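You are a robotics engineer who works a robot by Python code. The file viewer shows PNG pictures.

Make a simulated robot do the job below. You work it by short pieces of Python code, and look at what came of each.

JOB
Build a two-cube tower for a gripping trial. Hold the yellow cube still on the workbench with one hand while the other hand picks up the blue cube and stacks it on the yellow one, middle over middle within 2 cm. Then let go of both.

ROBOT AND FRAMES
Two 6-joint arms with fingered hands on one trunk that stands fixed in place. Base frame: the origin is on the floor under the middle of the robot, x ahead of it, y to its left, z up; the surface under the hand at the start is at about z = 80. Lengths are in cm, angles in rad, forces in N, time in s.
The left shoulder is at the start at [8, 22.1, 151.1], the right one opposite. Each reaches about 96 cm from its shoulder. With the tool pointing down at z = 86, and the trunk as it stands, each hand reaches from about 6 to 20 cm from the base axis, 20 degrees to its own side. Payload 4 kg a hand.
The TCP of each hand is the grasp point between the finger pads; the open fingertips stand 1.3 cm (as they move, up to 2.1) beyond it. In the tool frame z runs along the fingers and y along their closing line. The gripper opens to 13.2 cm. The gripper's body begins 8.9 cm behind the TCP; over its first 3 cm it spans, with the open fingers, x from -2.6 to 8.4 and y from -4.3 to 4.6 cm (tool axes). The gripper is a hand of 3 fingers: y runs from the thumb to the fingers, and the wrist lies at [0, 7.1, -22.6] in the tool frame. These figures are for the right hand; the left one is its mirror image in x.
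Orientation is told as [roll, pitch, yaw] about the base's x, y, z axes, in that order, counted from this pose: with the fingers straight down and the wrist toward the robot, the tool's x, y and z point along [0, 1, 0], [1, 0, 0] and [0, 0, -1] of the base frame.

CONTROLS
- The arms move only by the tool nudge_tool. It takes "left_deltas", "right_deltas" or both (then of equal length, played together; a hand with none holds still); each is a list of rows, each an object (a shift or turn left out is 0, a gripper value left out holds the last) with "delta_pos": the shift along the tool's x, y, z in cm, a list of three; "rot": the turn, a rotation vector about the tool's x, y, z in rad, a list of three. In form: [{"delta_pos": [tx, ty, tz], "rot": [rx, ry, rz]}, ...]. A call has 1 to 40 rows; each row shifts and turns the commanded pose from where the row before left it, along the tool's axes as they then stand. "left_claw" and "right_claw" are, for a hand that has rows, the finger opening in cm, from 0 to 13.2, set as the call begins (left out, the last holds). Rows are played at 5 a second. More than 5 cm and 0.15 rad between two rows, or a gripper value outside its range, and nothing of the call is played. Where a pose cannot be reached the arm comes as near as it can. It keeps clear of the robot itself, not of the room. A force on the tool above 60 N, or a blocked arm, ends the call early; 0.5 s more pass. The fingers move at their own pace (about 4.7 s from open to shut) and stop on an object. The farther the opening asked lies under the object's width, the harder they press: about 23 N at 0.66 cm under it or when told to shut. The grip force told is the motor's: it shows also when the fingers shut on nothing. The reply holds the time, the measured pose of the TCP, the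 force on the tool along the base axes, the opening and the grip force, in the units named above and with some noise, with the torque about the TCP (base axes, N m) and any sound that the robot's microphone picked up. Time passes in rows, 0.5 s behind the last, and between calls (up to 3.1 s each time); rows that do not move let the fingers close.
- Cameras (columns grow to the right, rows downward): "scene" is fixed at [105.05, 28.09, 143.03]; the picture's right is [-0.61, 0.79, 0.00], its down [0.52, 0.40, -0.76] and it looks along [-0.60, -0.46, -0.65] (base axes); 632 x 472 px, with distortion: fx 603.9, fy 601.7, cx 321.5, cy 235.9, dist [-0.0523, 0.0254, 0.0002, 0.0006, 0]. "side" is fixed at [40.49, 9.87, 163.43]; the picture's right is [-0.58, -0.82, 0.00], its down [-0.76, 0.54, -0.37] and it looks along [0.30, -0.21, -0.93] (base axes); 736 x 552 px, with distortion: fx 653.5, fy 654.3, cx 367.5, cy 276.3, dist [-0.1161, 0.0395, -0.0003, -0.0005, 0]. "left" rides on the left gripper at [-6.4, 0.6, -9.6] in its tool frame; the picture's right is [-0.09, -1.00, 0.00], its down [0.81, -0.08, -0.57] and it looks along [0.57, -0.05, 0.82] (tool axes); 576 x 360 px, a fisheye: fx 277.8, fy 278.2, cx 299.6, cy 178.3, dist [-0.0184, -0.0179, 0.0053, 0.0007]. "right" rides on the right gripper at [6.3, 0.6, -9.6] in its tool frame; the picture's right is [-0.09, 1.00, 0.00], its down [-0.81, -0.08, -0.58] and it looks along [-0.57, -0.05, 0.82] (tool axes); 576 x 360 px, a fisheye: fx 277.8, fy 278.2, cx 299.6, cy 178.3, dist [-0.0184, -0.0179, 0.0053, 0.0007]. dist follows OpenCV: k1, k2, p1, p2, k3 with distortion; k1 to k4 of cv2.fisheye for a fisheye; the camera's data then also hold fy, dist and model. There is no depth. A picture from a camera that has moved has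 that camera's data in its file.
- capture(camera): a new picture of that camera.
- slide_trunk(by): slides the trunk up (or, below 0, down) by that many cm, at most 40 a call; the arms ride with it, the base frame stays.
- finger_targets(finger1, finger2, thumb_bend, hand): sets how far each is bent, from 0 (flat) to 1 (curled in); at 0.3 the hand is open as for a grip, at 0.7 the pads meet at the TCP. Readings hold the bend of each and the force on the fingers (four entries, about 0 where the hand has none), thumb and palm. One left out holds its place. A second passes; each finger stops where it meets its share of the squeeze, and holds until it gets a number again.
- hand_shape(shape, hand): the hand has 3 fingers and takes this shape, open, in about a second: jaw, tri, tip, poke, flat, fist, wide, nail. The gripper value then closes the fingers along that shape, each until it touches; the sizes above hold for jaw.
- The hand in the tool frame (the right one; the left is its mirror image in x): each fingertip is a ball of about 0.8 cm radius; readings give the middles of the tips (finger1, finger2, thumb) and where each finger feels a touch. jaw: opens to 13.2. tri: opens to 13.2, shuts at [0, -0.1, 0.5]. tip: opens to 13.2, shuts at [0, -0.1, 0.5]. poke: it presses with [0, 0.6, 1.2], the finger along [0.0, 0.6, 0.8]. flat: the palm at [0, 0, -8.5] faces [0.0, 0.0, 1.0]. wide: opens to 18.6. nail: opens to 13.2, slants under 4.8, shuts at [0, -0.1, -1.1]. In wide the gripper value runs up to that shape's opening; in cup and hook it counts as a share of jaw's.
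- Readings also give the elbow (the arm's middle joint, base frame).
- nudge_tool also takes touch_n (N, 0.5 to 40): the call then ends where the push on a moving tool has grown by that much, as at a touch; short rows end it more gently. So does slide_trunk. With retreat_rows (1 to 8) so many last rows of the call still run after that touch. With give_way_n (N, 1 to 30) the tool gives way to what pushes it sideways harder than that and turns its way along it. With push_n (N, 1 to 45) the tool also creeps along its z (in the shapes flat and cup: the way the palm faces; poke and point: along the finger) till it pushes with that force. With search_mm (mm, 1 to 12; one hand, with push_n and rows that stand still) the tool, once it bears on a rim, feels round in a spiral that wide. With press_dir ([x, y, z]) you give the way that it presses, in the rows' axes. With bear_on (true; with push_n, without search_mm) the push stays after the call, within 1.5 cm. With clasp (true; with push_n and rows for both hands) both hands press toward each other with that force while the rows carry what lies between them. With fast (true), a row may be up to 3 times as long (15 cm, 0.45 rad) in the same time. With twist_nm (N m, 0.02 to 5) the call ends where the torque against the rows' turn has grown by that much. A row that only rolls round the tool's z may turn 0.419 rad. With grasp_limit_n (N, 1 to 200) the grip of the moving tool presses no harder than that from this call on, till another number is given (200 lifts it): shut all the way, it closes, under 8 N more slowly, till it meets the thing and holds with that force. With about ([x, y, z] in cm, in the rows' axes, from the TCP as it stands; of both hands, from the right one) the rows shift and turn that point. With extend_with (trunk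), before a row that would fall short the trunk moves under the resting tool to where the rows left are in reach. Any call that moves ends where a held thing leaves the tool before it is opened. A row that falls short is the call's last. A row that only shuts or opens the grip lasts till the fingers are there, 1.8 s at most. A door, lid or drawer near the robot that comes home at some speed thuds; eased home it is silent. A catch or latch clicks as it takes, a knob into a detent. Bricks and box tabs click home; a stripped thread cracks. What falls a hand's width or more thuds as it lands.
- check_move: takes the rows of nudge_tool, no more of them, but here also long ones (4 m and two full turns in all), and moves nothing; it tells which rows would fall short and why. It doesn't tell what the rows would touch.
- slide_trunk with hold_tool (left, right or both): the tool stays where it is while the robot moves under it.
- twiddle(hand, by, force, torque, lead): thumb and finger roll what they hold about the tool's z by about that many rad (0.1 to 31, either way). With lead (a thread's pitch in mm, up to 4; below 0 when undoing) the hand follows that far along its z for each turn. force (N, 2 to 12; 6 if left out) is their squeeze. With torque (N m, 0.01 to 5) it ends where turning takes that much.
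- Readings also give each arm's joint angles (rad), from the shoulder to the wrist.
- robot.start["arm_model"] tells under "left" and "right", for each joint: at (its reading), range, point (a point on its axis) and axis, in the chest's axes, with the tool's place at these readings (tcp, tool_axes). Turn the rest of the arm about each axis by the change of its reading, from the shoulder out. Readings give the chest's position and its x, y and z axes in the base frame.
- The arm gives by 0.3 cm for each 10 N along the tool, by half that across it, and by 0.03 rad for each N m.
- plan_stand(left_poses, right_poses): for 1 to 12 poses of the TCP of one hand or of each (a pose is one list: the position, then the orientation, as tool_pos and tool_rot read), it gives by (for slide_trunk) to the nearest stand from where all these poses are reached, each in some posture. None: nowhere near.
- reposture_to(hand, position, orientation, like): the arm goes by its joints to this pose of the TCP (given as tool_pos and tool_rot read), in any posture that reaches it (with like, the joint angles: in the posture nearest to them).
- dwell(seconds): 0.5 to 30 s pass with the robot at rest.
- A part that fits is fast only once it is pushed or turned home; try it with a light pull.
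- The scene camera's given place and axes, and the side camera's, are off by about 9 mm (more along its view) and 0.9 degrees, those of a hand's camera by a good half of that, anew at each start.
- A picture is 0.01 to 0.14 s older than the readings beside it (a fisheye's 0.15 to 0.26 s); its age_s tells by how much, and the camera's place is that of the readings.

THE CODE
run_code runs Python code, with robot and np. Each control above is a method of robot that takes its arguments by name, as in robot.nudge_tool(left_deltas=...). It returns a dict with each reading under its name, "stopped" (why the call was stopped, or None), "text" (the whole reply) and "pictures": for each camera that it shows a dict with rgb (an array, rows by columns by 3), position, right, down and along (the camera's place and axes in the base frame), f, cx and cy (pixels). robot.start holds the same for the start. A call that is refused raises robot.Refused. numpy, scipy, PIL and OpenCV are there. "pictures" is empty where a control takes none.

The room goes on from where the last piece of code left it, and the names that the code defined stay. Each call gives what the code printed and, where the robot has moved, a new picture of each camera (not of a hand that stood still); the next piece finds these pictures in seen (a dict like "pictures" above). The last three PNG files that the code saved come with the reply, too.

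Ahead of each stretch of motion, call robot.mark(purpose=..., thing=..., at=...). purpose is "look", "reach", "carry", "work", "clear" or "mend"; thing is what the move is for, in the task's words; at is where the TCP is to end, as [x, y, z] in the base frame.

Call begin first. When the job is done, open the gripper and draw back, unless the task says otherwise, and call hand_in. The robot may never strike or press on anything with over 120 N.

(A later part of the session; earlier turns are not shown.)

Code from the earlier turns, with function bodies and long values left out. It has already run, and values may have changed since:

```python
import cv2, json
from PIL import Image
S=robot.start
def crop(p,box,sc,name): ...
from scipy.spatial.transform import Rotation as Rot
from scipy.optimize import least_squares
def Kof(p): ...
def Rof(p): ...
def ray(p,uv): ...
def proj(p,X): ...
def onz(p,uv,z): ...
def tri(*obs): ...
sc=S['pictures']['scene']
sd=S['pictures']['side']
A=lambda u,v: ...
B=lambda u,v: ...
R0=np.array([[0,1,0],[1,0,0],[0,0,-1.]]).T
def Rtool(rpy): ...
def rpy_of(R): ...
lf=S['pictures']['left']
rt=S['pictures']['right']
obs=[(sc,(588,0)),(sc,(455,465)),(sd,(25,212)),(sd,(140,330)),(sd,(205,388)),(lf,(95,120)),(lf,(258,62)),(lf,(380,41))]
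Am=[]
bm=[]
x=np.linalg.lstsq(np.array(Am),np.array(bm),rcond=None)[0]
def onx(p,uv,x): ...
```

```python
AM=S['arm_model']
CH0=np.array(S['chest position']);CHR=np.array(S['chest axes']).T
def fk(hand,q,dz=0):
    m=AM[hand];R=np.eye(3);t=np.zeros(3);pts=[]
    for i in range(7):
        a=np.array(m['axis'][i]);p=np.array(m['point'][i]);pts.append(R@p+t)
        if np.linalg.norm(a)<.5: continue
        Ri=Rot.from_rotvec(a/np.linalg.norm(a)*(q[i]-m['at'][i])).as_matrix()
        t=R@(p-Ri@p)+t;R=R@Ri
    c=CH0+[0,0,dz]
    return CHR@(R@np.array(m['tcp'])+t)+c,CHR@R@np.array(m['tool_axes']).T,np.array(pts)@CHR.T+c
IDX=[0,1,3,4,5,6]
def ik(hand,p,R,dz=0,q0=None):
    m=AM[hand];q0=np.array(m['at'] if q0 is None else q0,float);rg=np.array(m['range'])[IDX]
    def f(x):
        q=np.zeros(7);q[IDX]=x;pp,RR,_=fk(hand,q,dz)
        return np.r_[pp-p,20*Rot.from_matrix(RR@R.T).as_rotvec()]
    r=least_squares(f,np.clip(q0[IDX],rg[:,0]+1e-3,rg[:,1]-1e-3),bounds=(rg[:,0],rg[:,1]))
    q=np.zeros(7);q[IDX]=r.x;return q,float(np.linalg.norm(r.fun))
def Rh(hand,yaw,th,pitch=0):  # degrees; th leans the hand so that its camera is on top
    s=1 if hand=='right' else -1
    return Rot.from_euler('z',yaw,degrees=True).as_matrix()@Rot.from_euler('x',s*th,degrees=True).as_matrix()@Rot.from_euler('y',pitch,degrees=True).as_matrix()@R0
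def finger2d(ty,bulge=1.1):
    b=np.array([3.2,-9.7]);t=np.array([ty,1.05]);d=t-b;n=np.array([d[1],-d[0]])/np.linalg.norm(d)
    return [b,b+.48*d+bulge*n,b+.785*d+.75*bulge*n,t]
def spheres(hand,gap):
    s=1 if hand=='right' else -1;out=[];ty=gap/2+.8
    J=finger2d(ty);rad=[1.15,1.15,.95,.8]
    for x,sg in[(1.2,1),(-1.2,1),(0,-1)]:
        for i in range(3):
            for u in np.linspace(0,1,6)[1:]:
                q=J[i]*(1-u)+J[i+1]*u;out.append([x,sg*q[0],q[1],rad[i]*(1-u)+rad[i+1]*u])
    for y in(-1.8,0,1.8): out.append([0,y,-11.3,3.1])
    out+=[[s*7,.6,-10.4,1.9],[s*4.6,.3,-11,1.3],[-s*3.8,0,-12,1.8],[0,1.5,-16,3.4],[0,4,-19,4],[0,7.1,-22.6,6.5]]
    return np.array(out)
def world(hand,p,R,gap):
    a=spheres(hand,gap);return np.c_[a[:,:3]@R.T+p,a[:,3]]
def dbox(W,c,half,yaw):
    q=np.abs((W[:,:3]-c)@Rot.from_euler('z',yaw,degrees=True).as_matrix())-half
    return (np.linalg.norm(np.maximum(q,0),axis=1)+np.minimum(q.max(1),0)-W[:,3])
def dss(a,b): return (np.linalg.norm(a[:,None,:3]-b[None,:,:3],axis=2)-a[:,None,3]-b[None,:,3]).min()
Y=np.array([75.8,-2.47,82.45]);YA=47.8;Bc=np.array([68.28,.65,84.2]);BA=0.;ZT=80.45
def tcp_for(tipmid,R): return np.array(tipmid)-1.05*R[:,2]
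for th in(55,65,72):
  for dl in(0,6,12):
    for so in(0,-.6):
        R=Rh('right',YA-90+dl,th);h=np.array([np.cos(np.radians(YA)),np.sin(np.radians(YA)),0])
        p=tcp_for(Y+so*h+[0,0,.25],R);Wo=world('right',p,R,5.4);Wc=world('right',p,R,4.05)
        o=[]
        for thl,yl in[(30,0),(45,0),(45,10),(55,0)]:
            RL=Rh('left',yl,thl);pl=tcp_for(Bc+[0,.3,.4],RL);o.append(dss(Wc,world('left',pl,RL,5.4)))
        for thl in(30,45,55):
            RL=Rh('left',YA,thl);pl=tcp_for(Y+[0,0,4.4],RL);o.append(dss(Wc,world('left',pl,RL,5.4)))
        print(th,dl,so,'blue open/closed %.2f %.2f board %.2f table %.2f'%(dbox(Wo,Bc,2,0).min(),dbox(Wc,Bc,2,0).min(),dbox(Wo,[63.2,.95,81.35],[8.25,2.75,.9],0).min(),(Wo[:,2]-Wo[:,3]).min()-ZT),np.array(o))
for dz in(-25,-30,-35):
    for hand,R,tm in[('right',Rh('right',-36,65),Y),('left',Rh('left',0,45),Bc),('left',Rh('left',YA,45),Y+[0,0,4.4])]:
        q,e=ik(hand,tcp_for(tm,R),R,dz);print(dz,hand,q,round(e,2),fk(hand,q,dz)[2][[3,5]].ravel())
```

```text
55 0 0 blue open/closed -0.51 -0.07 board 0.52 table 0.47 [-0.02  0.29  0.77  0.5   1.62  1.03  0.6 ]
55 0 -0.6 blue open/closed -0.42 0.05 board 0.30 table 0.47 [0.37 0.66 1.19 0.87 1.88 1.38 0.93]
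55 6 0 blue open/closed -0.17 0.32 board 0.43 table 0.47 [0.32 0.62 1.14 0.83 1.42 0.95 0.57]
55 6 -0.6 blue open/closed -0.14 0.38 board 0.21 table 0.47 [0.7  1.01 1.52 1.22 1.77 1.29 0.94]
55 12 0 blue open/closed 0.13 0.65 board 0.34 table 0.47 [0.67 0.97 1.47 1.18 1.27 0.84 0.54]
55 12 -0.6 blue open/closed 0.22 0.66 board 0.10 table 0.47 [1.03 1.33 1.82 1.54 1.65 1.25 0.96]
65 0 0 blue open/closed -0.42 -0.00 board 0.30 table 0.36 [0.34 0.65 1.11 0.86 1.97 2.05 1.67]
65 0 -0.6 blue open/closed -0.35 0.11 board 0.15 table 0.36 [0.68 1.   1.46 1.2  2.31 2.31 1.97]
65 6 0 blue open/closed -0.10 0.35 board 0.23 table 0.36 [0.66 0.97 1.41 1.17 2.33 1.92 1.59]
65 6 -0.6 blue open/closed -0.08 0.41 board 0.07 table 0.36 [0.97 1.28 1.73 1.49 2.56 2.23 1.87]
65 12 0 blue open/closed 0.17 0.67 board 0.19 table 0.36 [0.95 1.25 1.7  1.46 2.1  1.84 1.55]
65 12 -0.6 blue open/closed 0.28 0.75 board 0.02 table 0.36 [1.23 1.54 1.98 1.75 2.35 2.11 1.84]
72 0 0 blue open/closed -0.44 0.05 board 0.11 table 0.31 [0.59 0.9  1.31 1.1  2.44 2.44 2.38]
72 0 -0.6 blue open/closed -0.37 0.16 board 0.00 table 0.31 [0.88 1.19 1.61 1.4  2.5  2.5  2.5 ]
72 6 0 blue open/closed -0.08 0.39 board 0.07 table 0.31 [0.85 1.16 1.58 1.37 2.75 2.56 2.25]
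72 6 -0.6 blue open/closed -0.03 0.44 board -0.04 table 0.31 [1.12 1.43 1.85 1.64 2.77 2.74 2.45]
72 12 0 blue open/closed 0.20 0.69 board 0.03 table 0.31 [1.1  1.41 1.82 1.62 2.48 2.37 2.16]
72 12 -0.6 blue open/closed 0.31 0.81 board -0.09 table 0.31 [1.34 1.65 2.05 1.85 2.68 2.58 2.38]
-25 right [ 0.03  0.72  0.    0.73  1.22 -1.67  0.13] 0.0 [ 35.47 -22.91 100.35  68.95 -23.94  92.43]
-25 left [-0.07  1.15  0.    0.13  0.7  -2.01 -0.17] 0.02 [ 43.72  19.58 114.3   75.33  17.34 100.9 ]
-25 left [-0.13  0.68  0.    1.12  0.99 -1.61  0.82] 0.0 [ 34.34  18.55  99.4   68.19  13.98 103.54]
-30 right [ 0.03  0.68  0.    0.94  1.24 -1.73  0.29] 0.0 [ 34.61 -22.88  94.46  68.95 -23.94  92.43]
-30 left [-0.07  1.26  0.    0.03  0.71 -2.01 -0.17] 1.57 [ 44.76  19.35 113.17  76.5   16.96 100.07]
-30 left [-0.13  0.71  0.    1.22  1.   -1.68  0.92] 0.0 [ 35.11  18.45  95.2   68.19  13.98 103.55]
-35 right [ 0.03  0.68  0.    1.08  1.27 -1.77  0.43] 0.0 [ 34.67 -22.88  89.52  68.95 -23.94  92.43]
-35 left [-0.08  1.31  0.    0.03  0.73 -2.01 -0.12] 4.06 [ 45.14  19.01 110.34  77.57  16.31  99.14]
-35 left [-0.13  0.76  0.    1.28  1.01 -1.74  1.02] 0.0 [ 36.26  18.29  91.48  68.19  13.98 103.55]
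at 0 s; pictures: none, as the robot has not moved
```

```python
for dz in(-20,-23,-26):
    R=Rh('right',-34,62);q,e=ik('right',tcp_for(Y,R),R,dz);print(dz,'right',q,round(e,2))
    for th,yl in[(45,10),(50,5),(55,0),(55,5),(55,10),(62,0),(62,5)]:
        R=Rh('left',yl,th);q,e=ik('left',tcp_for(Bc+[0,.2,.3],R),R,dz);q2,e2=ik('left',tcp_for(Bc+[0,.2,4],R),R,dz)
        print('   ',th,yl,q,round(e,2),q2,round(e2,2))
from scipy.spatial.transform import Slerp
def slerp(Ra,Rb,u): return Ra@Rot.from_rotvec(u*Rot.from_matrix(Ra.T@Rb).as_rotvec()).as_matrix()
RR=Rh('right',-34,62);RL=Rh('left',6,55)
preR=tcp_for(Y+[0,0,.25],RR)-7*RR[:,2]+[0,0,.5];preL=tcp_for(Bc+[0,.2,.3],RL)-7*RL[:,2]
print(preR,preL)
for hand,pre,Rf in[('right',preR,RR),('left',preL,RL)]:
    p0=np.array(S[hand+'_tool_pos']);Rs=Rtool(S[hand+'_tool_rot'])
    for u,w,z in[(.3,.6,0),(.4,.8,0),(.5,1,0),(.5,1,3),(.7,1,0),(.7,1,4)]:
        p=p0+u*(pre-p0);p[2]=p0[2]+z
        print(hand,u,w,p,[(lambda r:(r[0][[3,5]],round(r[1],2)))(ik(hand,p,slerp(Rs,Rf,w),dz)) for dz in(0,-12,-23)])
```

```text
-20 right [ 0.02  0.92  0.    0.21  1.16 -1.57 -0.14] 0.29
    45 10 [-0.06  0.87  0.    0.55  0.84 -2.    0.06] 0.0 [-0.05  1.03  0.    0.33  0.82 -2.01  0.01] 1.58
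    50 5 [-0.04  1.02  0.    0.21  0.79 -1.93 -0.19] 0.53 [-0.04  1.06  0.    0.24  0.81 -2.01 -0.14] 0.45
    55 0 [-0.03  1.01  0.    0.21  0.8  -1.95 -0.29] 1.91 [-0.03  1.08  0.    0.18  0.81 -2.01 -0.27] 0.91
    55 5 [-0.02  1.    0.    0.21  0.85 -1.93 -0.25] 0.91 [-0.02  1.03  0.    0.24  0.87 -2.01 -0.2 ] 0.11
    55 10 [-0.02  0.93  0.    0.34  0.91 -1.94 -0.15] 0.0 [-0.02  0.95  0.    0.38  0.94 -2.01 -0.09] 1.03
    62 0 [-0.01  0.98  0.    0.21  0.87 -1.95 -0.36] 2.61 [-0.01  1.04  0.    0.18  0.88 -2.01 -0.34] 1.55
    62 5 [ 0.    0.97  0.    0.21  0.92 -1.93 -0.32] 1.57 [ 0.    1.02  0.    0.21  0.94 -2.   -0.29] 0.47
-23 right [ 0.03  0.79  0.    0.56  1.17 -1.67  0.06] 0.0
    45 10 [-0.06  0.99  0.    0.39  0.83 -2.01  0.02] 1.34 [-0.05  1.21  0.    0.03  0.78 -1.96 -0.08] 2.15
    50 5 [-0.04  1.03  0.    0.27  0.82 -2.01 -0.14] 0.25 [-0.04  1.19  0.    0.03  0.79 -1.98 -0.2 ] 0.99
    55 0 [-0.03  1.05  0.    0.21  0.81 -2.01 -0.26] 1.08 [-0.03  1.18  0.    0.04  0.8  -2.01 -0.3 ] 0.33
    55 5 [-0.02  1.04  0.    0.21  0.86 -1.98 -0.22] 0.07 [-0.02  1.17  0.    0.03  0.85 -1.98 -0.26] 0.69
    55 10 [-0.02  0.92  0.    0.44  0.95 -2.01 -0.07] 0.72 [-0.02  0.77  0.    0.8   1.07 -2.01  0.14] 2.9
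    62 0 [-0.01  1.02  0.    0.21  0.89 -2.01 -0.33] 1.74 [-0.01  1.15  0.    0.04  0.87 -2.01 -0.37] 0.93
    62 5 [ 0.    1.01  0.    0.21  0.93 -1.98 -0.3 ] 0.67 [ 0.    1.14  0.    0.03  0.92 -1.99 -0.34] 0.16
-26 right [ 0.03  0.75  0.    0.74  1.18 -1.72  0.18] 0.0
    45 10 [-0.05  1.2   0.    0.03  0.78 -1.95 -0.09] 2.0 [-0.06  0.71  0.    1.06  1.04 -2.01  0.41] 4.92
    50 5 [-0.04  1.18  0.    0.03  0.79 -1.97 -0.2 ] 0.83 [-0.04  1.23  0.    0.03  0.81 -2.01 -0.17] 1.82
    55 0 [-0.03  1.15  0.    0.07  0.8  -2.01 -0.29] 0.44 [-0.03  1.21  0.    0.03  0.81 -2.01 -0.28] 1.49
    55 5 [-0.02  1.16  0.    0.03  0.84 -1.97 -0.27] 0.52 [-0.02  1.21  0.    0.03  0.86 -2.01 -0.23] 1.61
    55 10 [-0.01  1.15  0.    0.03  0.89 -1.95 -0.22] 1.57 [-0.02  0.69  0.    1.03  1.14 -2.01  0.3 ] 3.87
    62 0 [-0.01  1.12  0.    0.07  0.88 -2.01 -0.37] 1.05 [-0.01  1.18  0.    0.03  0.89 -2.01 -0.36] 1.56
    62 5 [ 0.    1.13  0.    0.04  0.92 -1.98 -0.34] 0.0 [-0.    1.17  0.    0.03  0.93 -2.01 -0.31] 1.27
[71.83 -8.36 86.98] [67.59  7.41 89.12]
right 0.3 0.6 [ 68.79 -18.19  99.62] [(array([ 0.64, -1.97]), 0.0), (array([ 0.03, -2.  ]), 3.96), (array([ 0.03, -2.01]), 7.84)]
right 0.4 0.8 [ 69.22 -16.79  99.62] [(array([ 0.63, -1.9 ]), 0.0), (array([ 0.03, -1.97]), 4.37), (array([ 0.03, -2.01]), 7.67)]
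right 0.5 1 [ 69.66 -15.38  99.62] [(array([ 0.56, -1.81]), 0.0), (array([ 1.12, -1.99]), 0.0), (array([ 0.03, -2.01]), 7.67)]
right 0.5 1 [ 69.66 -15.38 102.62] [(array([ 0.77, -1.88]), 0.0), (array([ 1.21, -2.01]), 0.29), (array([ 0.03, -2.01]), 8.62)]
right 0.7 1 [ 70.52 -12.57  99.62] [(array([ 0.52, -1.76]), 0.0), (array([ 1.1 , -1.94]), 0.0), (array([ 0.03, -2.01]), 7.17)]
right 0.7 1 [ 70.52 -12.57 103.62] [(array([ 0.8 , -1.84]), 0.0), (array([ 1.21, -1.98]), 0.0), (array([ 0.03, -2.01]), 8.24)]
left 0.3 0.6 [71.24 17.66 99.75] [(array([ 0.21, -1.78]), 0.26), (array([ 0.03, -1.94]), 2.4), (array([ 1.32, -2.01]), 10.76)]
left 0.4 0.8 [70.72 16.19 99.75] [(array([ 0.21, -1.84]), 2.11), (array([ 0.03, -2.  ]), 0.77), (array([ 1.27, -2.01]), 10.6)]
left 0.5 1 [70.2  14.73 99.75] [(array([ 0.21, -1.89]), 4.06), (array([ 0.03, -2.01]), 1.54), (array([ 1.23, -2.01]), 10.25)]
left 0.5 1 [ 70.2   14.73 102.75] [(array([ 0.21, -1.95]), 3.14), (array([ 0.03, -2.01]), 2.78), (array([ 1.31, -2.01]), 10.63)]
left 0.7 1 [69.16 11.8  99.75] [(array([ 0.21, -1.89]), 3.23), (array([ 0.03, -2.01]), 1.27), (array([ 1.29, -2.01]), 9.57)]
left 0.7 1 [ 69.16  11.8  103.75] [(array([ 0.21, -1.97]), 1.99), (array([ 0.03, -2.01]), 3.42), (array([ 1.37, -2.01]), 10.01)]
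at 0 s; pictures: none, as the robot has not moved
```

```python
h=np.array([np.cos(np.radians(YA)),np.sin(np.radians(YA)),0]);BD=([63.2,.95,81.35],[8.25,2.75,.9],0)
print('E')
for th in(55,62):
  for dl in(8,12,16):
    for pit in(0,6):
        R=Rh('right',YA-90+dl,th);R=Rot.from_rotvec(np.radians(pit)*h).as_matrix()@R
        p=tcp_for(Y+[0,0,.35],R);Wo=world('right',p,R,5.2);Wc=world('right',p,R,4.1)
        o=[]
        for thl,yl in[(30,90),(45,90),(45,82),(55,82)]:
            RL=Rh('left',yl,thl);pl=tcp_for(Bc+[-.3,0,.4],RL);o.append(dss(Wc,world('left',pl,RL,5.2)))
        for thl in(30,45,55):
            RL=Rh('left',YA,thl);pl=tcp_for(Y+[0,0,4.4],RL);o.append(dss(Wc,world('left',pl,RL,5.2)))
        print(th,dl,pit,'blue o/c %.2f %.2f board %.2f table %.2f yellow %.2f topblue %.2f'%(dbox(Wo,Bc,2,0).min(),dbox(Wc,Bc,2,0).min(),dbox(Wo,*BD).min(),(Wo[:,2]-Wo[:,3]).min()-ZT,dbox(Wo,Y,2,YA).min(),dbox(Wc,Y+[0,0,4],2,YA).min()),np.array(o))
for dz in(-24,-27):
    for hand,R,tm in[('right',Rh('right',-30,60),Y),('left',Rh('left',88,45),Bc),('left',Rh('left',YA,45),Y+[0,0,7])]:
        q,e=ik(hand,tcp_for(tm,R),R,dz);print(dz,hand,q,round(e,2),fk(hand,q,dz)[2][[3,5]].ravel())
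print('C')
for th in(35,40):
  for dl in(5,10,15):
    R=Rh('left',YA+90+dl,-th);p=tcp_for(Y+.4*h,R);Wo=world('left',p,R,5.4);Wc=world('left',p,R,4.1)
    Rp=Rh('right',-90,58);Rq=Rh('right',YA-90,58)
    print(th,dl,'blue %.2f board %.2f table %.2f topblue %.2f'%(dbox(Wo,Bc,2,0).min(),dbox(Wo,*BD).min(),(Wo[:,2]-Wo[:,3]).min()-ZT,dbox(Wc,Y+[0,0,4],2,YA).min()),round(dss(Wc,world('right',tcp_for(Bc+[-.4,0,.4],Rp),Rp,5.4)),2),round(dss(Wc,world('right',tcp_for(Y-.4*h+[0,0,4.4],Rq),Rq,5.4)),2),ik('left',p,R,-42,[0,1.2,0,.6,.1,-.8,2.3]))
```

```text
E
55 8 0 blue o/c 0.02 0.40 board 0.52 table 0.57 yellow 0.47 topblue 0.19 [0.52 0.63 1.   1.   1.38 0.88 0.55]
55 8 6 blue o/c 0.22 0.59 board 0.85 table 0.21 yellow 0.54 topblue 0.31 [0.93 1.05 1.46 1.46 0.96 0.49 0.21]
55 12 0 blue o/c 0.21 0.63 board 0.46 table 0.57 yellow 0.38 topblue 0.13 [0.79 0.85 1.27 1.27 1.26 0.82 0.54]
55 12 6 blue o/c 0.37 0.79 board 0.79 table 0.21 yellow 0.47 topblue 0.19 [1.19 1.25 1.65 1.65 0.91 0.52 0.26]
55 16 0 blue o/c 0.40 0.80 board 0.42 table 0.57 yellow 0.28 topblue 0.06 [1.1  1.12 1.52 1.52 1.17 0.81 0.57]
55 16 6 blue o/c 0.56 0.96 board 0.72 table 0.21 yellow 0.36 topblue 0.11 [1.44 1.44 1.87 1.87 0.89 0.57 0.29]
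62 8 0 blue o/c 0.07 0.44 board 0.40 table 0.49 yellow 0.49 topblue 0.15 [0.34 0.39 0.76 0.76 1.99 1.56 1.25]
62 8 6 blue o/c 0.20 0.60 board 0.75 table 0.14 yellow 0.52 topblue 0.37 [0.7  0.75 1.15 1.15 1.63 1.22 0.89]
62 12 0 blue o/c 0.23 0.65 board 0.37 table 0.49 yellow 0.41 topblue 0.09 [0.7  0.71 1.12 1.12 1.9  1.53 1.24]
62 12 6 blue o/c 0.36 0.78 board 0.69 table 0.14 yellow 0.50 topblue 0.27 [1.03 1.03 1.43 1.43 1.55 1.2  0.9 ]
62 16 0 blue o/c 0.46 0.85 board 0.32 table 0.49 yellow 0.31 topblue 0.03 [1.04 1.04 1.43 1.43 1.76 1.49 1.22]
62 16 6 blue o/c 0.59 0.97 board 0.65 table 0.14 yellow 0.41 topblue 0.21 [1.3  1.3  1.73 1.73 1.44 1.19 0.94]
-24 right [ 0.03  0.89  0.    0.42  1.12 -1.71  0.01] 0.0 [ 39.58 -22.88 106.57  71.7  -23.71  94.25]
-24 left [-0.31  0.25  0.    1.71  0.56 -1.11  1.52] 0.0 [ 20.23  18.27  91.71  51.85   8.3  100.9 ]
-24 left [-0.13  0.69  0.    1.16  0.99 -1.64  0.85] 0.0 [ 34.54  18.53 100.6   68.19  13.98 106.14]
-27 right [ 0.03  0.82  0.    0.65  1.14 -1.78  0.16] 0.0 [ 38.05 -22.84 101.4   71.7  -23.71  94.25]
-27 left [-0.31  0.27  0.    1.76  0.54 -1.18  1.56] 0.0 [ 21.05  18.01  89.03  51.85   8.3  100.9 ]
-27 left [-0.13  0.71  0.    1.21  1.   -1.68  0.91] 0.0 [ 35.03  18.46  98.12  68.19  13.98 106.15]
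C
35 5 blue 1.61 board 0.72 table 0.51 topblue 0.43 3.85 -0.05 (array([-0.13,  1.25,  0.  ,  0.45,  0.81, -1.31,  2.8 ]), 1.1263134711541833e-13)
35 10 blue 1.42 board 0.64 table 0.51 topblue 0.36 3.62 -0.32 (array([-0.13,  1.15,  0.  ,  0.67,  0.76, -1.33,  2.94]), 3.952310810679492e-11)
35 15 blue 1.21 board 0.58 table 0.51 topblue 0.27 3.38 -0.57 (array([-0.13,  1.11,  0.  ,  0.73,  0.73, -1.32,  3.  ]), 0.7009521338239841)
40 5 blue 1.65 board 0.80 table 0.43 topblue 0.42 3.93 0.24 (array([-0.11,  1.35,  0.  ,  0.21,  0.91, -1.25,  2.71]), 0.28363719019246103)
40 10 blue 1.54 board 0.72 table 0.43 topblue 0.36 3.73 -0.0 (array([-0.11,  1.19,  0.  ,  0.55,  0.85, -1.31,  2.91]), 5.1453662571261994e-14)
40 15 blue 1.32 board 0.66 table 0.43 topblue 0.28 3.51 -0.27 (array([-0.11,  1.12,  0.  ,  0.68,  0.81, -1.3 ,  3.  ]), 0.4368020822165209)
at 0 s; pictures: none, as the robot has not moved
```

```python
def ease(n):
    u=np.linspace(0,1,n+1)[1:];return u*u*(3-2*u)
def line(p0,Ra,p1,Rb,n): return [(p0+u*(p1-p0),slerp(Ra,Rb,u)) for u in ease(n)]
def rows(p,R,poses):
    out=[]
    for p1,R1 in poses:
        out.append({'delta_pos':(R.T@(p1-p)).tolist(),'rot':Rot.from_matrix(R.T@R1).as_rotvec().tolist()});p,R=p1,R1
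    return out
def pose(r,hand): return np.array(r[hand+'_tool_pos'],float),Rtool(r[hand+'_tool_rot'])
def brief(r,hands=('left','right')):
    print('t',r['time_s'],'stopped',r['stopped'],'chest',r.get('chest position'))
    for hd in hands: print(hd,{k[len(hd)+1:]:(np.asarray(v).tolist() if not isinstance(v,(str,dict)) else v) for k,v in r.items() if k.startswith(hd+'_')})
    print({k:v for k,v in r.items() if not k.startswith(('left_','right_','chest','trunk')) and k not in('text','pictures','time_s','stopped')})
RR=Rh('right',-32,60);RL=Rh('left',88,40)
preR=tcp_for(Y+[0,0,.35],RR)-7*RR[:,2]+[0,0,.5];preL=tcp_for(Bc+[-.2,0,.4],RL)-7*RL[:,2]
RIDE=14.5
viaR=preR+[0,0,RIDE];viaL=preL+[0,0,RIDE];print(preR,preL,viaR,viaL)
n=20
PR=line(*pose(S,'right'),viaR,RR,n);PL=line(*pose(S,'left'),viaL,RL,n)
qR=qL=None
for i,((a,Ra),(b,Rb)) in enumerate(zip(PR,PL)):
    g=max(5.4,13.2-.56*i)
    if qR is not None: qR[3]=max(qR[3],.5)
    qR,eR=ik('right',a,Ra,0,qR);qL,eL=ik('left',b,Rb,0,qL)
    print(i,qR,round(eR,2),qL,round(eL,2),round(dss(world('right',a,Ra,g),world('left',b,Rb,g)),1))
for dz in(-14.5,-20,-26): print(ik('right',preR,RR,dz,qR),ik('left',preL,RL,dz,qL))
rR=rows(*pose(S,'right'),PR);rL=rows(*pose(S,'left'),PL)
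print(max(np.linalg.norm(r['rot']) for r in rR+rL))
print(robot.check_move(left_deltas=rL,right_deltas=rR)['text'])
```

```text
[72.11 -8.38 87.33] [62.91  0.83 90.77] [ 72.11  -8.38 101.83] [ 62.91   0.83 105.27]
0 [ 0.01  1.06  0.    0.21  0.   -1.96 -0.01] 0.32 [-0.    0.65  0.    1.01  0.01 -1.86  0.01] 0.0 26.5
1 [ 0.01  1.06  0.    0.21  0.03 -1.95 -0.01] 0.28 [-0.    0.64  0.    1.03  0.03 -1.87  0.05] 0.0 26.1
2 [ 0.02  1.06  0.    0.21  0.06 -1.95 -0.01] 0.2 [-0.01  0.62  0.    1.07  0.07 -1.88  0.1 ] 0.0 25.4
3 [ 0.02  1.06  0.    0.21  0.11 -1.94 -0.01] 0.11 [-0.01  0.6   0.    1.11  0.12 -1.88  0.17] 0.0 24.5
4 [ 0.03  1.05  0.    0.24  0.16 -1.94 -0.01] 0.0 [-0.02  0.57  0.    1.16  0.18 -1.89  0.25] 0.0 23.5
5 [ 0.05  0.99  0.    0.36  0.23 -1.99  0.01] 0.0 [-0.03  0.54  0.    1.21  0.25 -1.88  0.35] 0.0 22.5
6 [ 0.06  0.95  0.    0.42  0.31 -2.    0.02] 0.0 [-0.04  0.51  0.    1.27  0.32 -1.87  0.46] 0.0 21.4
7 [ 0.07  0.92  0.    0.47  0.39 -2.    0.03] 0.0 [-0.05  0.47  0.    1.34  0.39 -1.84  0.57] 0.0 20.3
8 [ 0.08  0.9   0.    0.51  0.47 -1.99  0.04] 0.0 [-0.07  0.43  0.    1.4   0.46 -1.8   0.69] 0.0 19.3
9 [ 0.09  0.87  0.    0.54  0.56 -1.97  0.05] 0.0 [-0.09  0.39  0.    1.46  0.51 -1.74  0.81] 0.0 18.3
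10 [ 0.1   0.85  0.    0.56  0.64 -1.95  0.05] 0.0 [-0.11  0.35  0.    1.52  0.55 -1.67  0.92] 0.0 16.9
11 [ 0.1   0.83  0.    0.57  0.72 -1.92  0.05] 0.0 [-0.14  0.31  0.    1.57  0.59 -1.6   1.03] 0.0 14.3
12 [ 0.11  0.81  0.    0.58  0.8  -1.89  0.05] 0.0 [-0.17  0.28  0.    1.62  0.61 -1.52  1.13] 0.0 12.0
13 [ 0.11  0.79  0.    0.58  0.87 -1.86  0.04] 0.0 [-0.2   0.24  0.    1.66  0.61 -1.44  1.23] 0.0 10.1
14 [ 0.11  0.77  0.    0.58  0.93 -1.83  0.03] 0.0 [-0.23  0.22  0.    1.69  0.61 -1.36  1.32] 0.0 8.7
15 [ 0.11  0.76  0.    0.57  0.99 -1.8   0.01] 0.0 [-0.26  0.19  0.    1.72  0.6  -1.29  1.4 ] 0.0 7.2
16 [ 0.11  0.76  0.    0.56  1.03 -1.78 -0.01] 0.0 [-0.28  0.17  0.    1.74  0.58 -1.22  1.47] 0.0 6.1
17 [ 0.11  0.75  0.    0.55  1.07 -1.76 -0.02] 0.0 [-0.31  0.16  0.    1.75  0.57 -1.18  1.52] 0.0 5.3
18 [ 0.11  0.75  0.    0.54  1.09 -1.75 -0.03] 0.0 [-0.32  0.15  0.    1.76  0.56 -1.15  1.56] 0.0 4.9
19 [ 0.11  0.75  0.    0.54  1.1  -1.75 -0.03] 0.0 [-0.33  0.15  0.    1.76  0.55 -1.14  1.57] 0.0 4.8
(array([ 0.11,  0.75,  0.  ,  0.54,  1.1 , -1.75, -0.03]), 1.0232595105584584e-12) (array([-0.33,  0.15,  0.  ,  1.76,  0.55, -1.14,  1.57]), 3.0119008328271386e-13)
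(array([ 0.11,  0.66,  0.  ,  0.86,  1.15, -1.85,  0.18]), 1.1979476762605537e-11) (array([-0.33,  0.2 ,  0.  ,  1.87,  0.52, -1.27,  1.65]), 3.161679087452122e-14)
(array([ 0.11,  0.65,  0.  ,  1.06,  1.2 , -1.92,  0.36]), 4.8610745794329875e-14) (array([-0.33,  0.27,  0.  ,  1.97,  0.5 , -1.41,  1.74]), 1.1825326859248645e-12)
0.11596527597428367
right hand would fall short: row 6, 8, 10, 13 (row 6: joint 3 at its end (1 is at the shoulder); short by 0.9 cm and 0.07 rad; another posture of the arm reaches the last pose; with extend_with the robot looks for a place from which the rows are in reach)
left fingertips at the last pose, as now bent (base frame): [[64.3, 8.2, 105.8], [62.4, 8.3, 104.2], [62.8, -6.6, 105.1]]
right fingertips at the last pose, as now bent (base frame): [[78.4, -11.3, 102.8], [77.8, -12.3, 100.7], [65.4, -4.0, 101.8]]
at 0 s; pictures: scene, side
```

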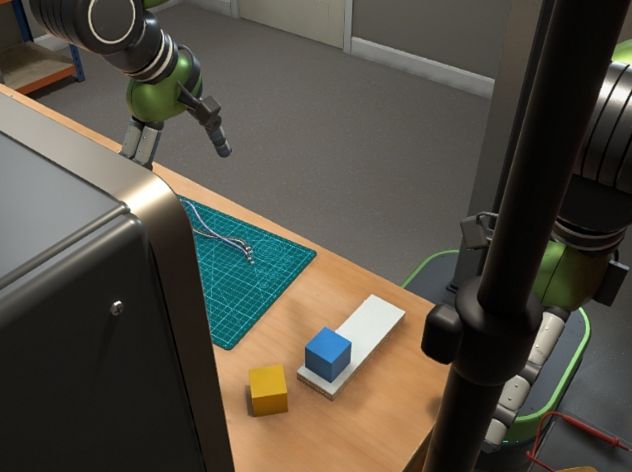

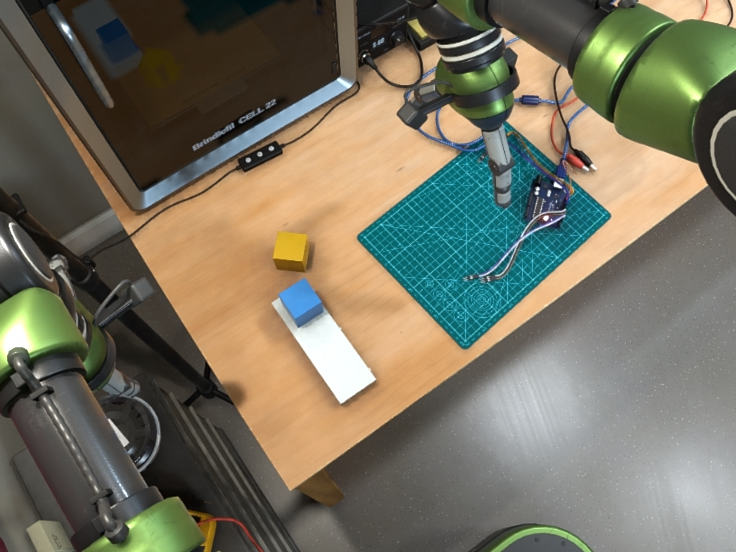

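```python
qv,_=ik('right',viaR,RR,0,[.11,.75,0,.54,1.1,-1.75,0]);q0=np.array(AM['right']['at'])
p0,Rs=pose(S,'right');f0=fk('right',q0);print(f0[0],p0,Rot.from_matrix(f0[1].T@Rs).as_rotvec())
def jpath(n,bump=0):
    out=[]
    for u in ease(n):
        q=q0+u*(qv-q0);b=bump*np.sin(np.pi*u**.7);q[3]+=b;q[1]-=.48*b
        p,R,_=fk('right',q)
        out.append((p+(1-u)*(p0-f0[0]),R@Rot.from_rotvec((1-u)*Rot.from_matrix(f0[1].T@Rs).as_rotvec()).as_matrix()))
    return out
for bump in(0,.08,.15):
    PR=jpath(20,bump);rR=rows(p0,Rs,PR)
    print(bump,np.array([a for a,_ in PR])[1::3].tolist().__repr__()[:0],np.array([a for a,_ in PR])[1::3].ravel())
    print(robot.check_move(left_deltas=rL,right_deltas=rR)['text'])
```

```text
[ 67.1  -22.25  99.97] [ 67.49 -22.4   99.62] [ 0.  0. -0.]
0  [ 67.5  -21.84  99.31  67.65 -19.29  98.2   68.2  -15.61  97.45  69.26 -12.06  97.91  70.57  -9.66  99.43  71.67  -8.61 101.08  72.11  -8.38 101.82]
every row is in reach
left fingertips at the last pose, as now bent (base frame): [[64.3, 8.2, 105.8], [62.4, 8.3, 104.2], [62.8, -6.6, 105.1]]
right fingertips at the last pose, as now bent (base frame): [[78.5, -11.3, 102.8], [77.8, -12.3, 100.8], [65.5, -4.0, 101.8]]
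0.08  [ 67.7  -21.84  99.25  68.2  -19.3   98.08  68.81 -15.64  97.4   69.64 -12.09  97.97  70.7   -9.67  99.52  71.68  -8.61 101.12  72.11  -8.38 101.82]
every row is in reach
left fingertips at the last pose, as now bent (base frame): [[64.3, 8.2, 105.8], [62.4, 8.3, 104.2], [62.8, -6.6, 105.1]]
right fingertips at the last pose, as now bent (base frame): [[78.5, -11.3, 102.8], [77.8, -12.3, 100.7], [65.5, -4.0, 101.8]]
0.15  [ 67.87 -21.84  99.2   68.63 -19.31  98.01  69.26 -15.66  97.43  69.91 -12.1   98.07  70.79  -9.68  99.61  71.69  -8.61 101.15  72.11  -8.38 101.82]
every row is in reach
left fingertips at the last pose, as now bent (base frame): [[64.3, 8.2, 105.8], [62.4, 8.3, 104.2], [62.8, -6.6, 105.1]]
right fingertips at the last pose, as now bent (base frame): [[78.5, -11.3, 102.8], [77.8, -12.3, 100.8], [65.5, -4.0, 101.8]]
at 0 s; pictures: scene, side
```

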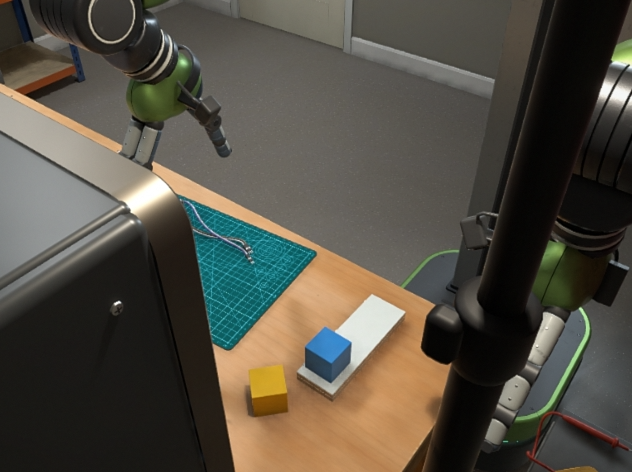

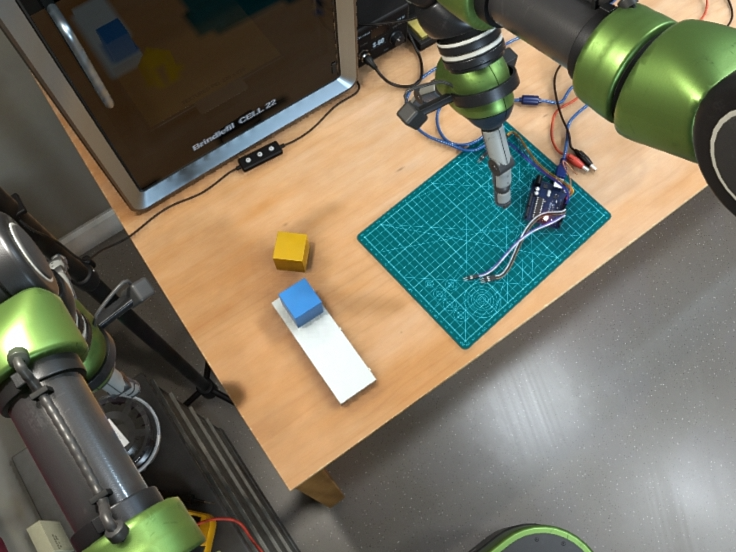

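```python
PR=jpath(20,.08);rR=rows(p0,Rs,PR)
print(min(dss(world('right',*PR[i],max(5.4,13.2-.5*i)),world('left',*PL[i],max(5.6,13.2-.5*i))) for i in range(20)))
robot.mark(purpose='reach',thing='yellow cube (right hand) and blue cube (left hand)',at=tcp_for(Y+[0,0,.35],RR).round(1).tolist())
r1=robot.nudge_tool(left_deltas=rL,right_deltas=rR,left_claw=5.6,right_claw=5.4)
brief(r1);print(viaR,rpy_of(RR),viaL,rpy_of(RL))
```

```text
4.703433458641858
t 5.1 stopped None chest [0.5, 0.08, 151.15]
left {'tool_pos': [62.82, 0.83, 105.31], 'tool_rot': [-0.699, -0.002, 1.527], 'force': [-0.1, 0.4, -0.4], 'torque': [0.01, -0.04, 0.02], 'finger_gap': 5.59, 'grip_force': 0.0, 'shape': 'jaw', 'bend': [0.54, 0.54, 0.53], 'finger forces': [0.1, 0.0, 0.0, 0.0, 0.0, 0.0], 'fingertips': [[-1.15, 3.46, 0.54], [1.2, 3.5, 0.48], [0.03, -3.75, 0.43]], 'joint angles': [-0.323, 0.141, 0.0, 1.784, 0.553, -1.15, 1.567], 'elbow': [16.43, 19.18, 114.66]}
right {'tool_pos': [71.68, -8.2, 102.06], 'tool_rot': [1.045, -0.006, -0.554], 'force': [0.1, -0.5, 0.0], 'torque': [0.0, 0.02, 0.02], 'finger_gap': 5.28, 'grip_force': 0.0, 'shape': 'jaw', 'bend': [0.54, 0.54, 0.54], 'finger forces': [0.0, 0.0, 0.0, 0.0, 0.0, 0.0], 'fingertips': [[1.25, 3.51, 0.46], [-1.19, 3.5, 0.51], [-0.08, -3.57, 0.32]], 'joint angles': [0.108, 0.686, 0.0, 0.674, 1.103, -1.777, 0.024], 'elbow': [34.48, -24.96, 124.63]}
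{"left joints allow a turn about the tool's z of": [5.061, -1.047], "right joints allow a turn about the tool's z of": [2.618, -3.316]}
[ 72.11  -8.38 101.83] [ 1.05  0.   -0.56] [ 62.91   0.83 105.27] [-0.7   0.    1.54]
at 5 s; pictures: scene, right, left, side
```

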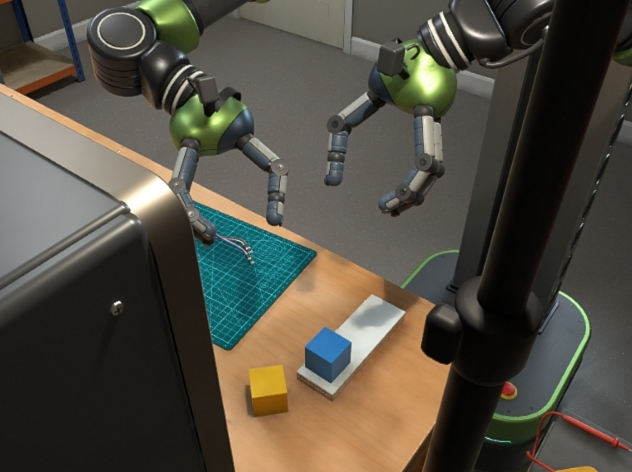

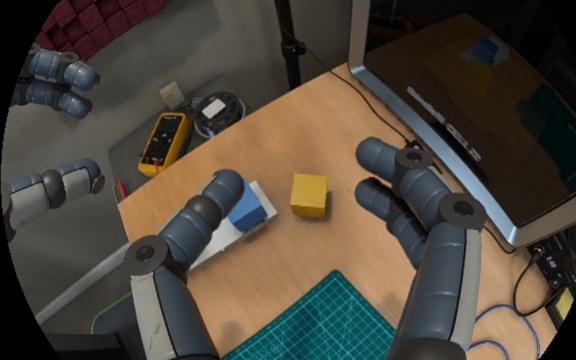

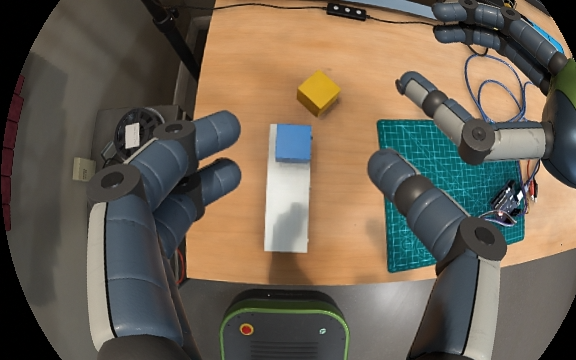

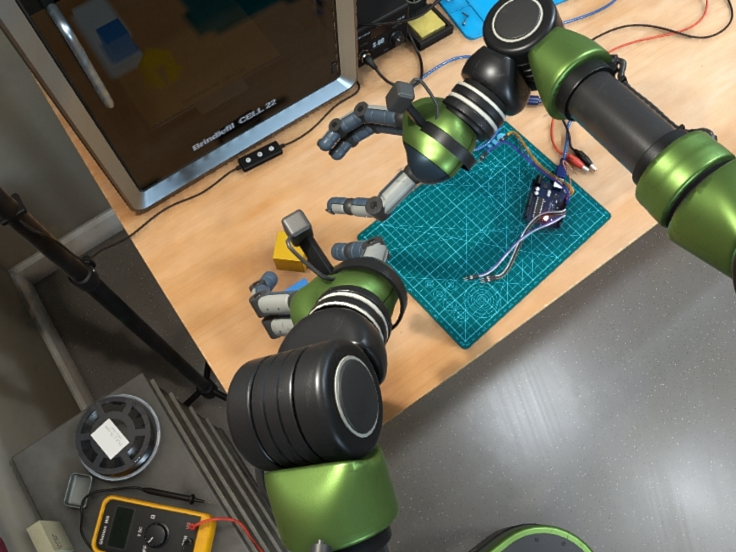

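```python
P1=dict(seen)
def grid(p,box,s,name,pts=None,step=20):
    im=Image.fromarray(np.asarray(p['rgb']).astype(np.uint8)).crop(box)
    im=np.array(im.resize((im.width*s,im.height*s),Image.BICUBIC))
    im=(255*(im/255.)**.8).astype(np.uint8)
    if pts is not None:
        for u,v in pts: cv2.drawMarker(im,(int(round((u-box[0]+.5)*s-.5)),int(round((v-box[1]+.5)*s-.5))),(255,0,0),cv2.MARKER_CROSS,9,1)
    Image.fromarray(im).save(name)
def un(box,s): return lambda u,v:(box[0]+(u+.5)/s-.5,box[1]+(v+.5)/s-.5)
grid(P1['scene'],(160,60,460,260),5,'a.png');grid(P1['side'],(235,80,455,345),5,'b.png');grid(P1['right'],(0,30,500,300),3,'c.png')
print(r1['text'])
```

```text
time_s: 5.1
left_tool_pos: [62.82, 0.83, 105.31]
left_tool_rot: [-0.699, -0.002, 1.527]
left_force: [-0.1, 0.4, -0.4]
left_torque: [0.01, -0.04, 0.02]
left_finger_gap: 5.59
left_grip_force: 0.0
left_shape: jaw
left_bend: [0.54, 0.54, 0.53]
left_finger forces: [0.1, 0.0, 0.0, 0.0, 0.0, 0.0]
left_fingertips: [[-1.15, 3.46, 0.54], [1.2, 3.5, 0.48], [0.03, -3.75, 0.43]]
left_joint angles: [-0.323, 0.141, 0.0, 1.784, 0.553, -1.15, 1.567]
left_elbow: [16.43, 19.18, 114.66]
right_tool_pos: [71.68, -8.2, 102.06]
right_tool_rot: [1.045, -0.006, -0.554]
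right_force: [0.1, -0.5, 0.0]
right_torque: [0.0, 0.02, 0.02]
right_finger_gap: 5.28
right_grip_force: 0.0
right_shape: jaw
right_bend: [0.54, 0.54, 0.54]
right_finger forces: [0.0, 0.0, 0.0, 0.0, 0.0, 0.0]
right_fingertips: [[1.25, 3.51, 0.46], [-1.19, 3.5, 0.51], [-0.08, -3.57, 0.32]]
right_joint angles: [0.108, 0.686, 0.0, 0.674, 1.103, -1.777, 0.024]
right_elbow: [34.48, -24.96, 124.63]
left joints allow a turn about the tool's z of: [5.061, -1.047]
right joints allow a turn about the tool's z of: [2.618, -3.316]
trunk travel left (down, up): [-76.3, 7.7]
chest position: [0.5, 0.08, 151.15]
chest axes: [[1.0, 0.0, -0.0029], [0.0, 1.0, 0.0004], [0.0029, -0.0004, 1.0]]
at 5 s; pictures: a.png, b.png, c.png
```

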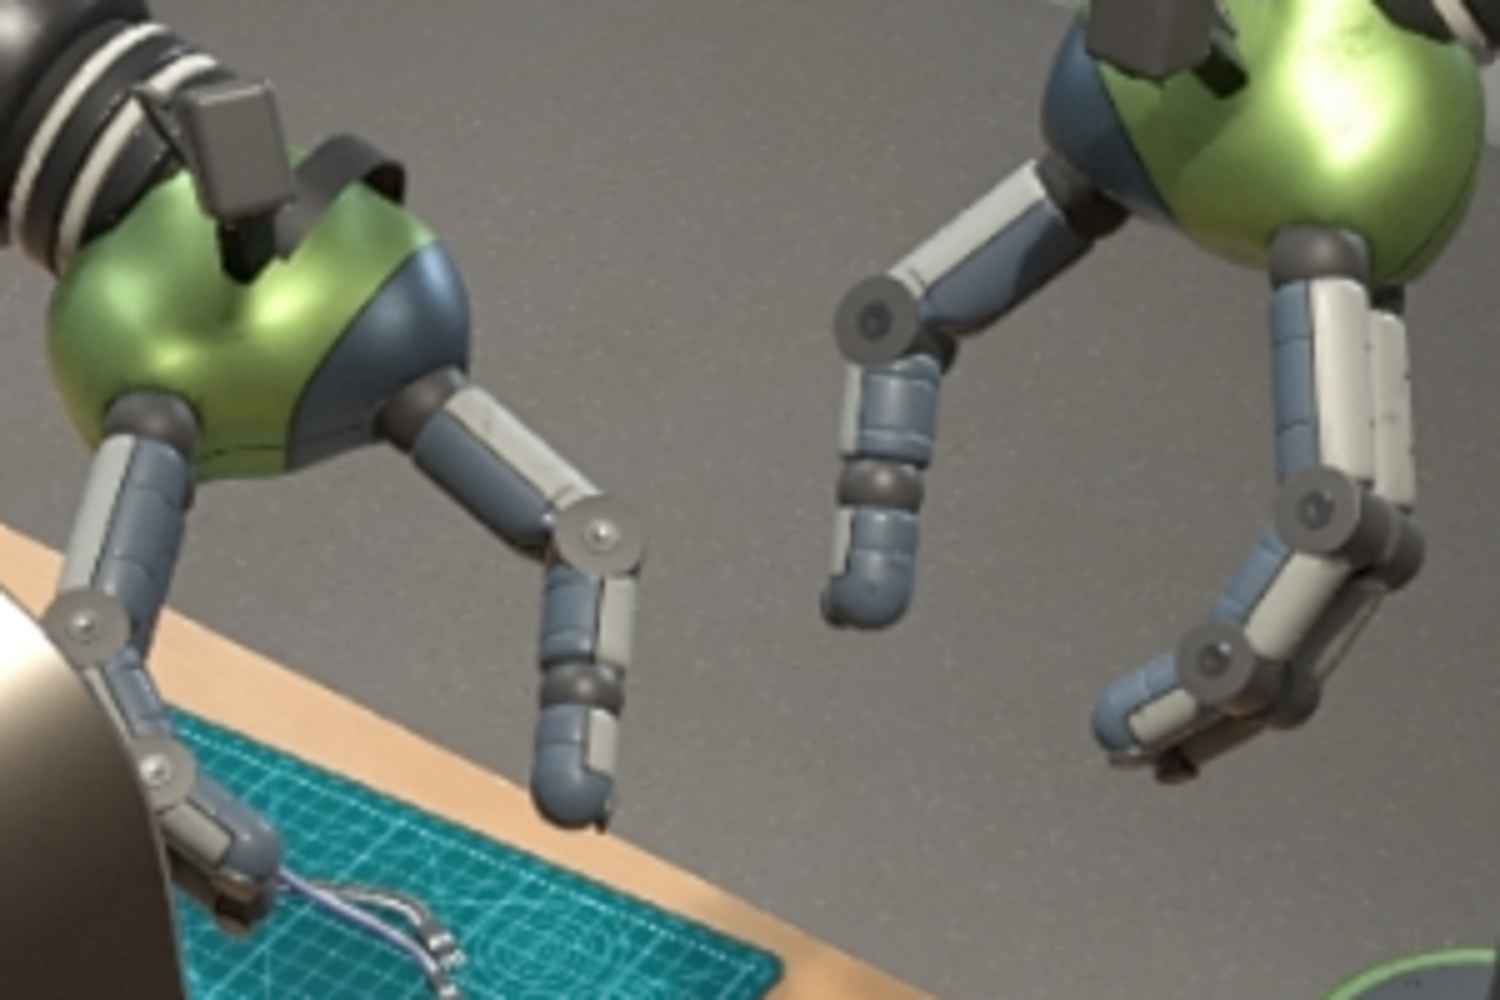

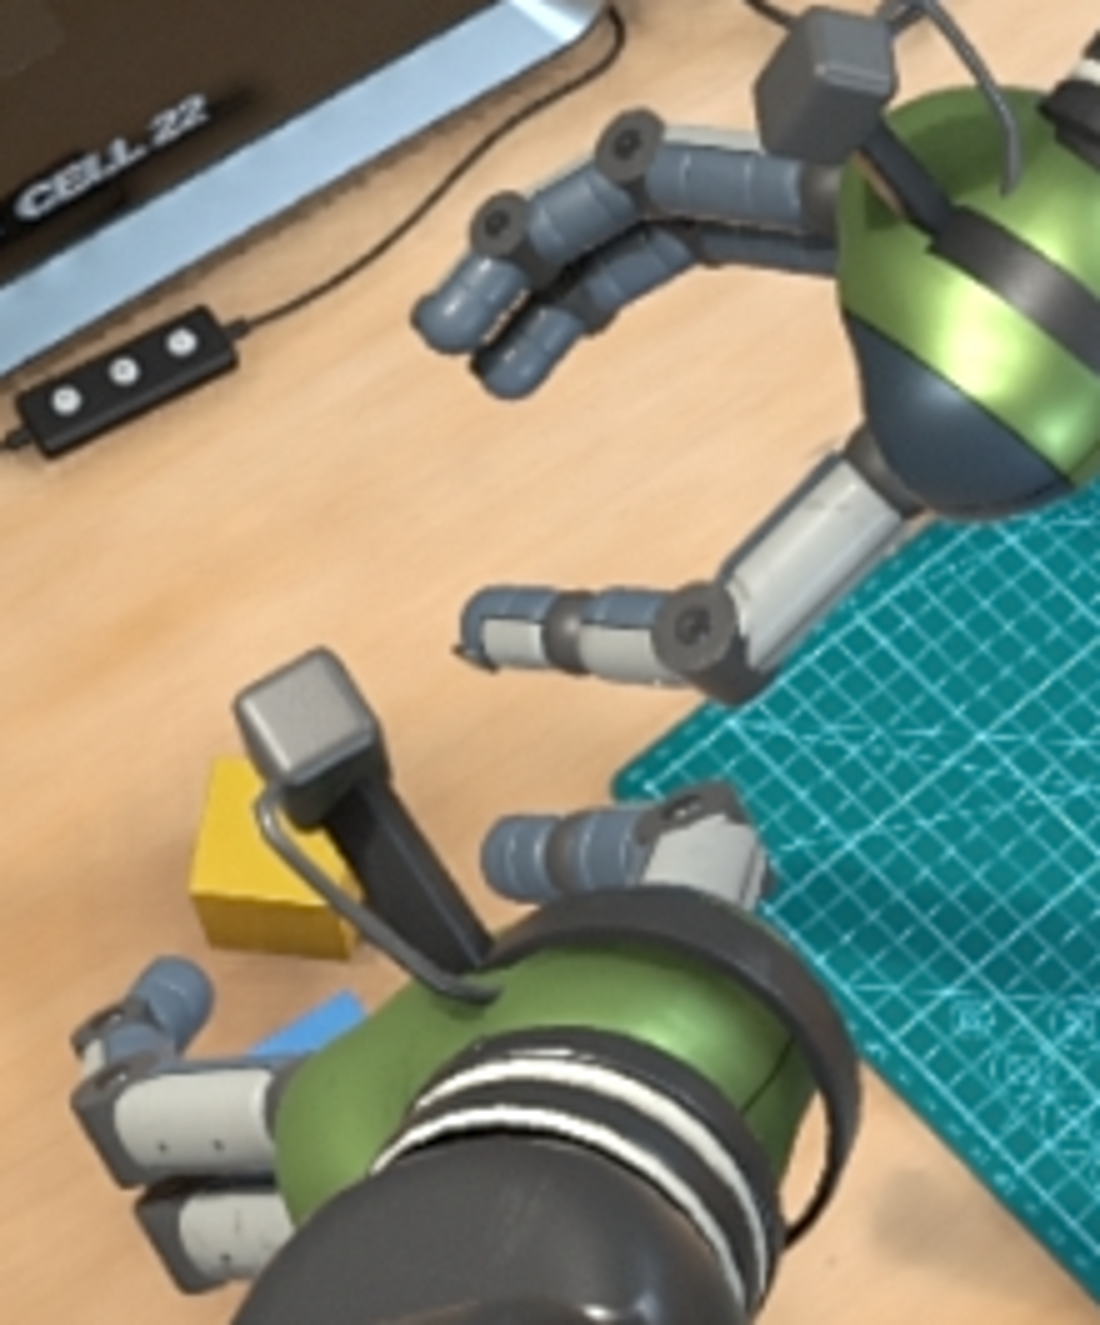

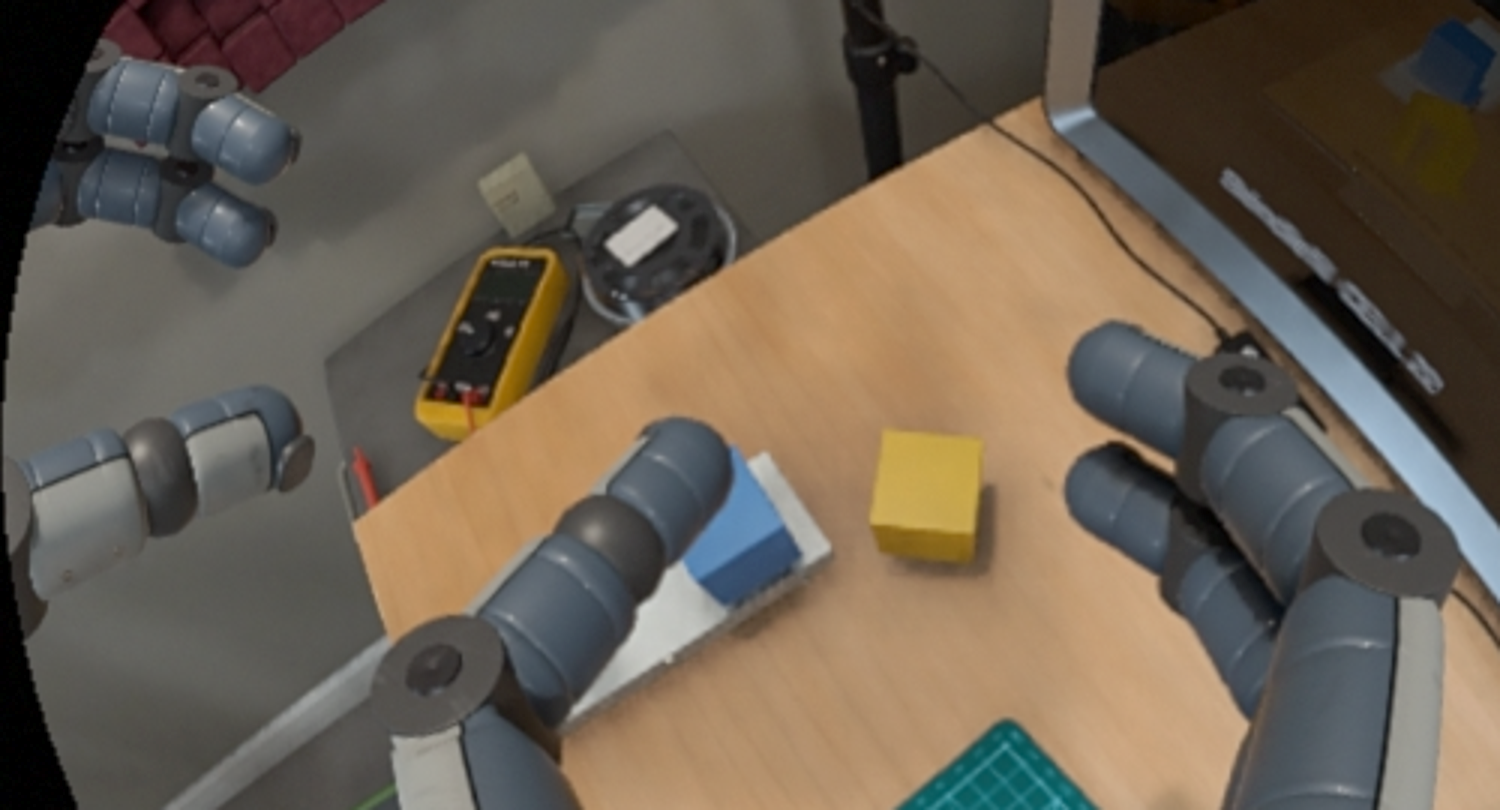

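```python
grid(P1['left'],(76,0,576,290),3,'a.png');grid(P1['left'],(250,55,370,175),8,'b.png');grid(P1['right'],(205,155,345,255),8,'c.png')
```

```text
at 5 s; pictures: a.png, b.png, c.png
```

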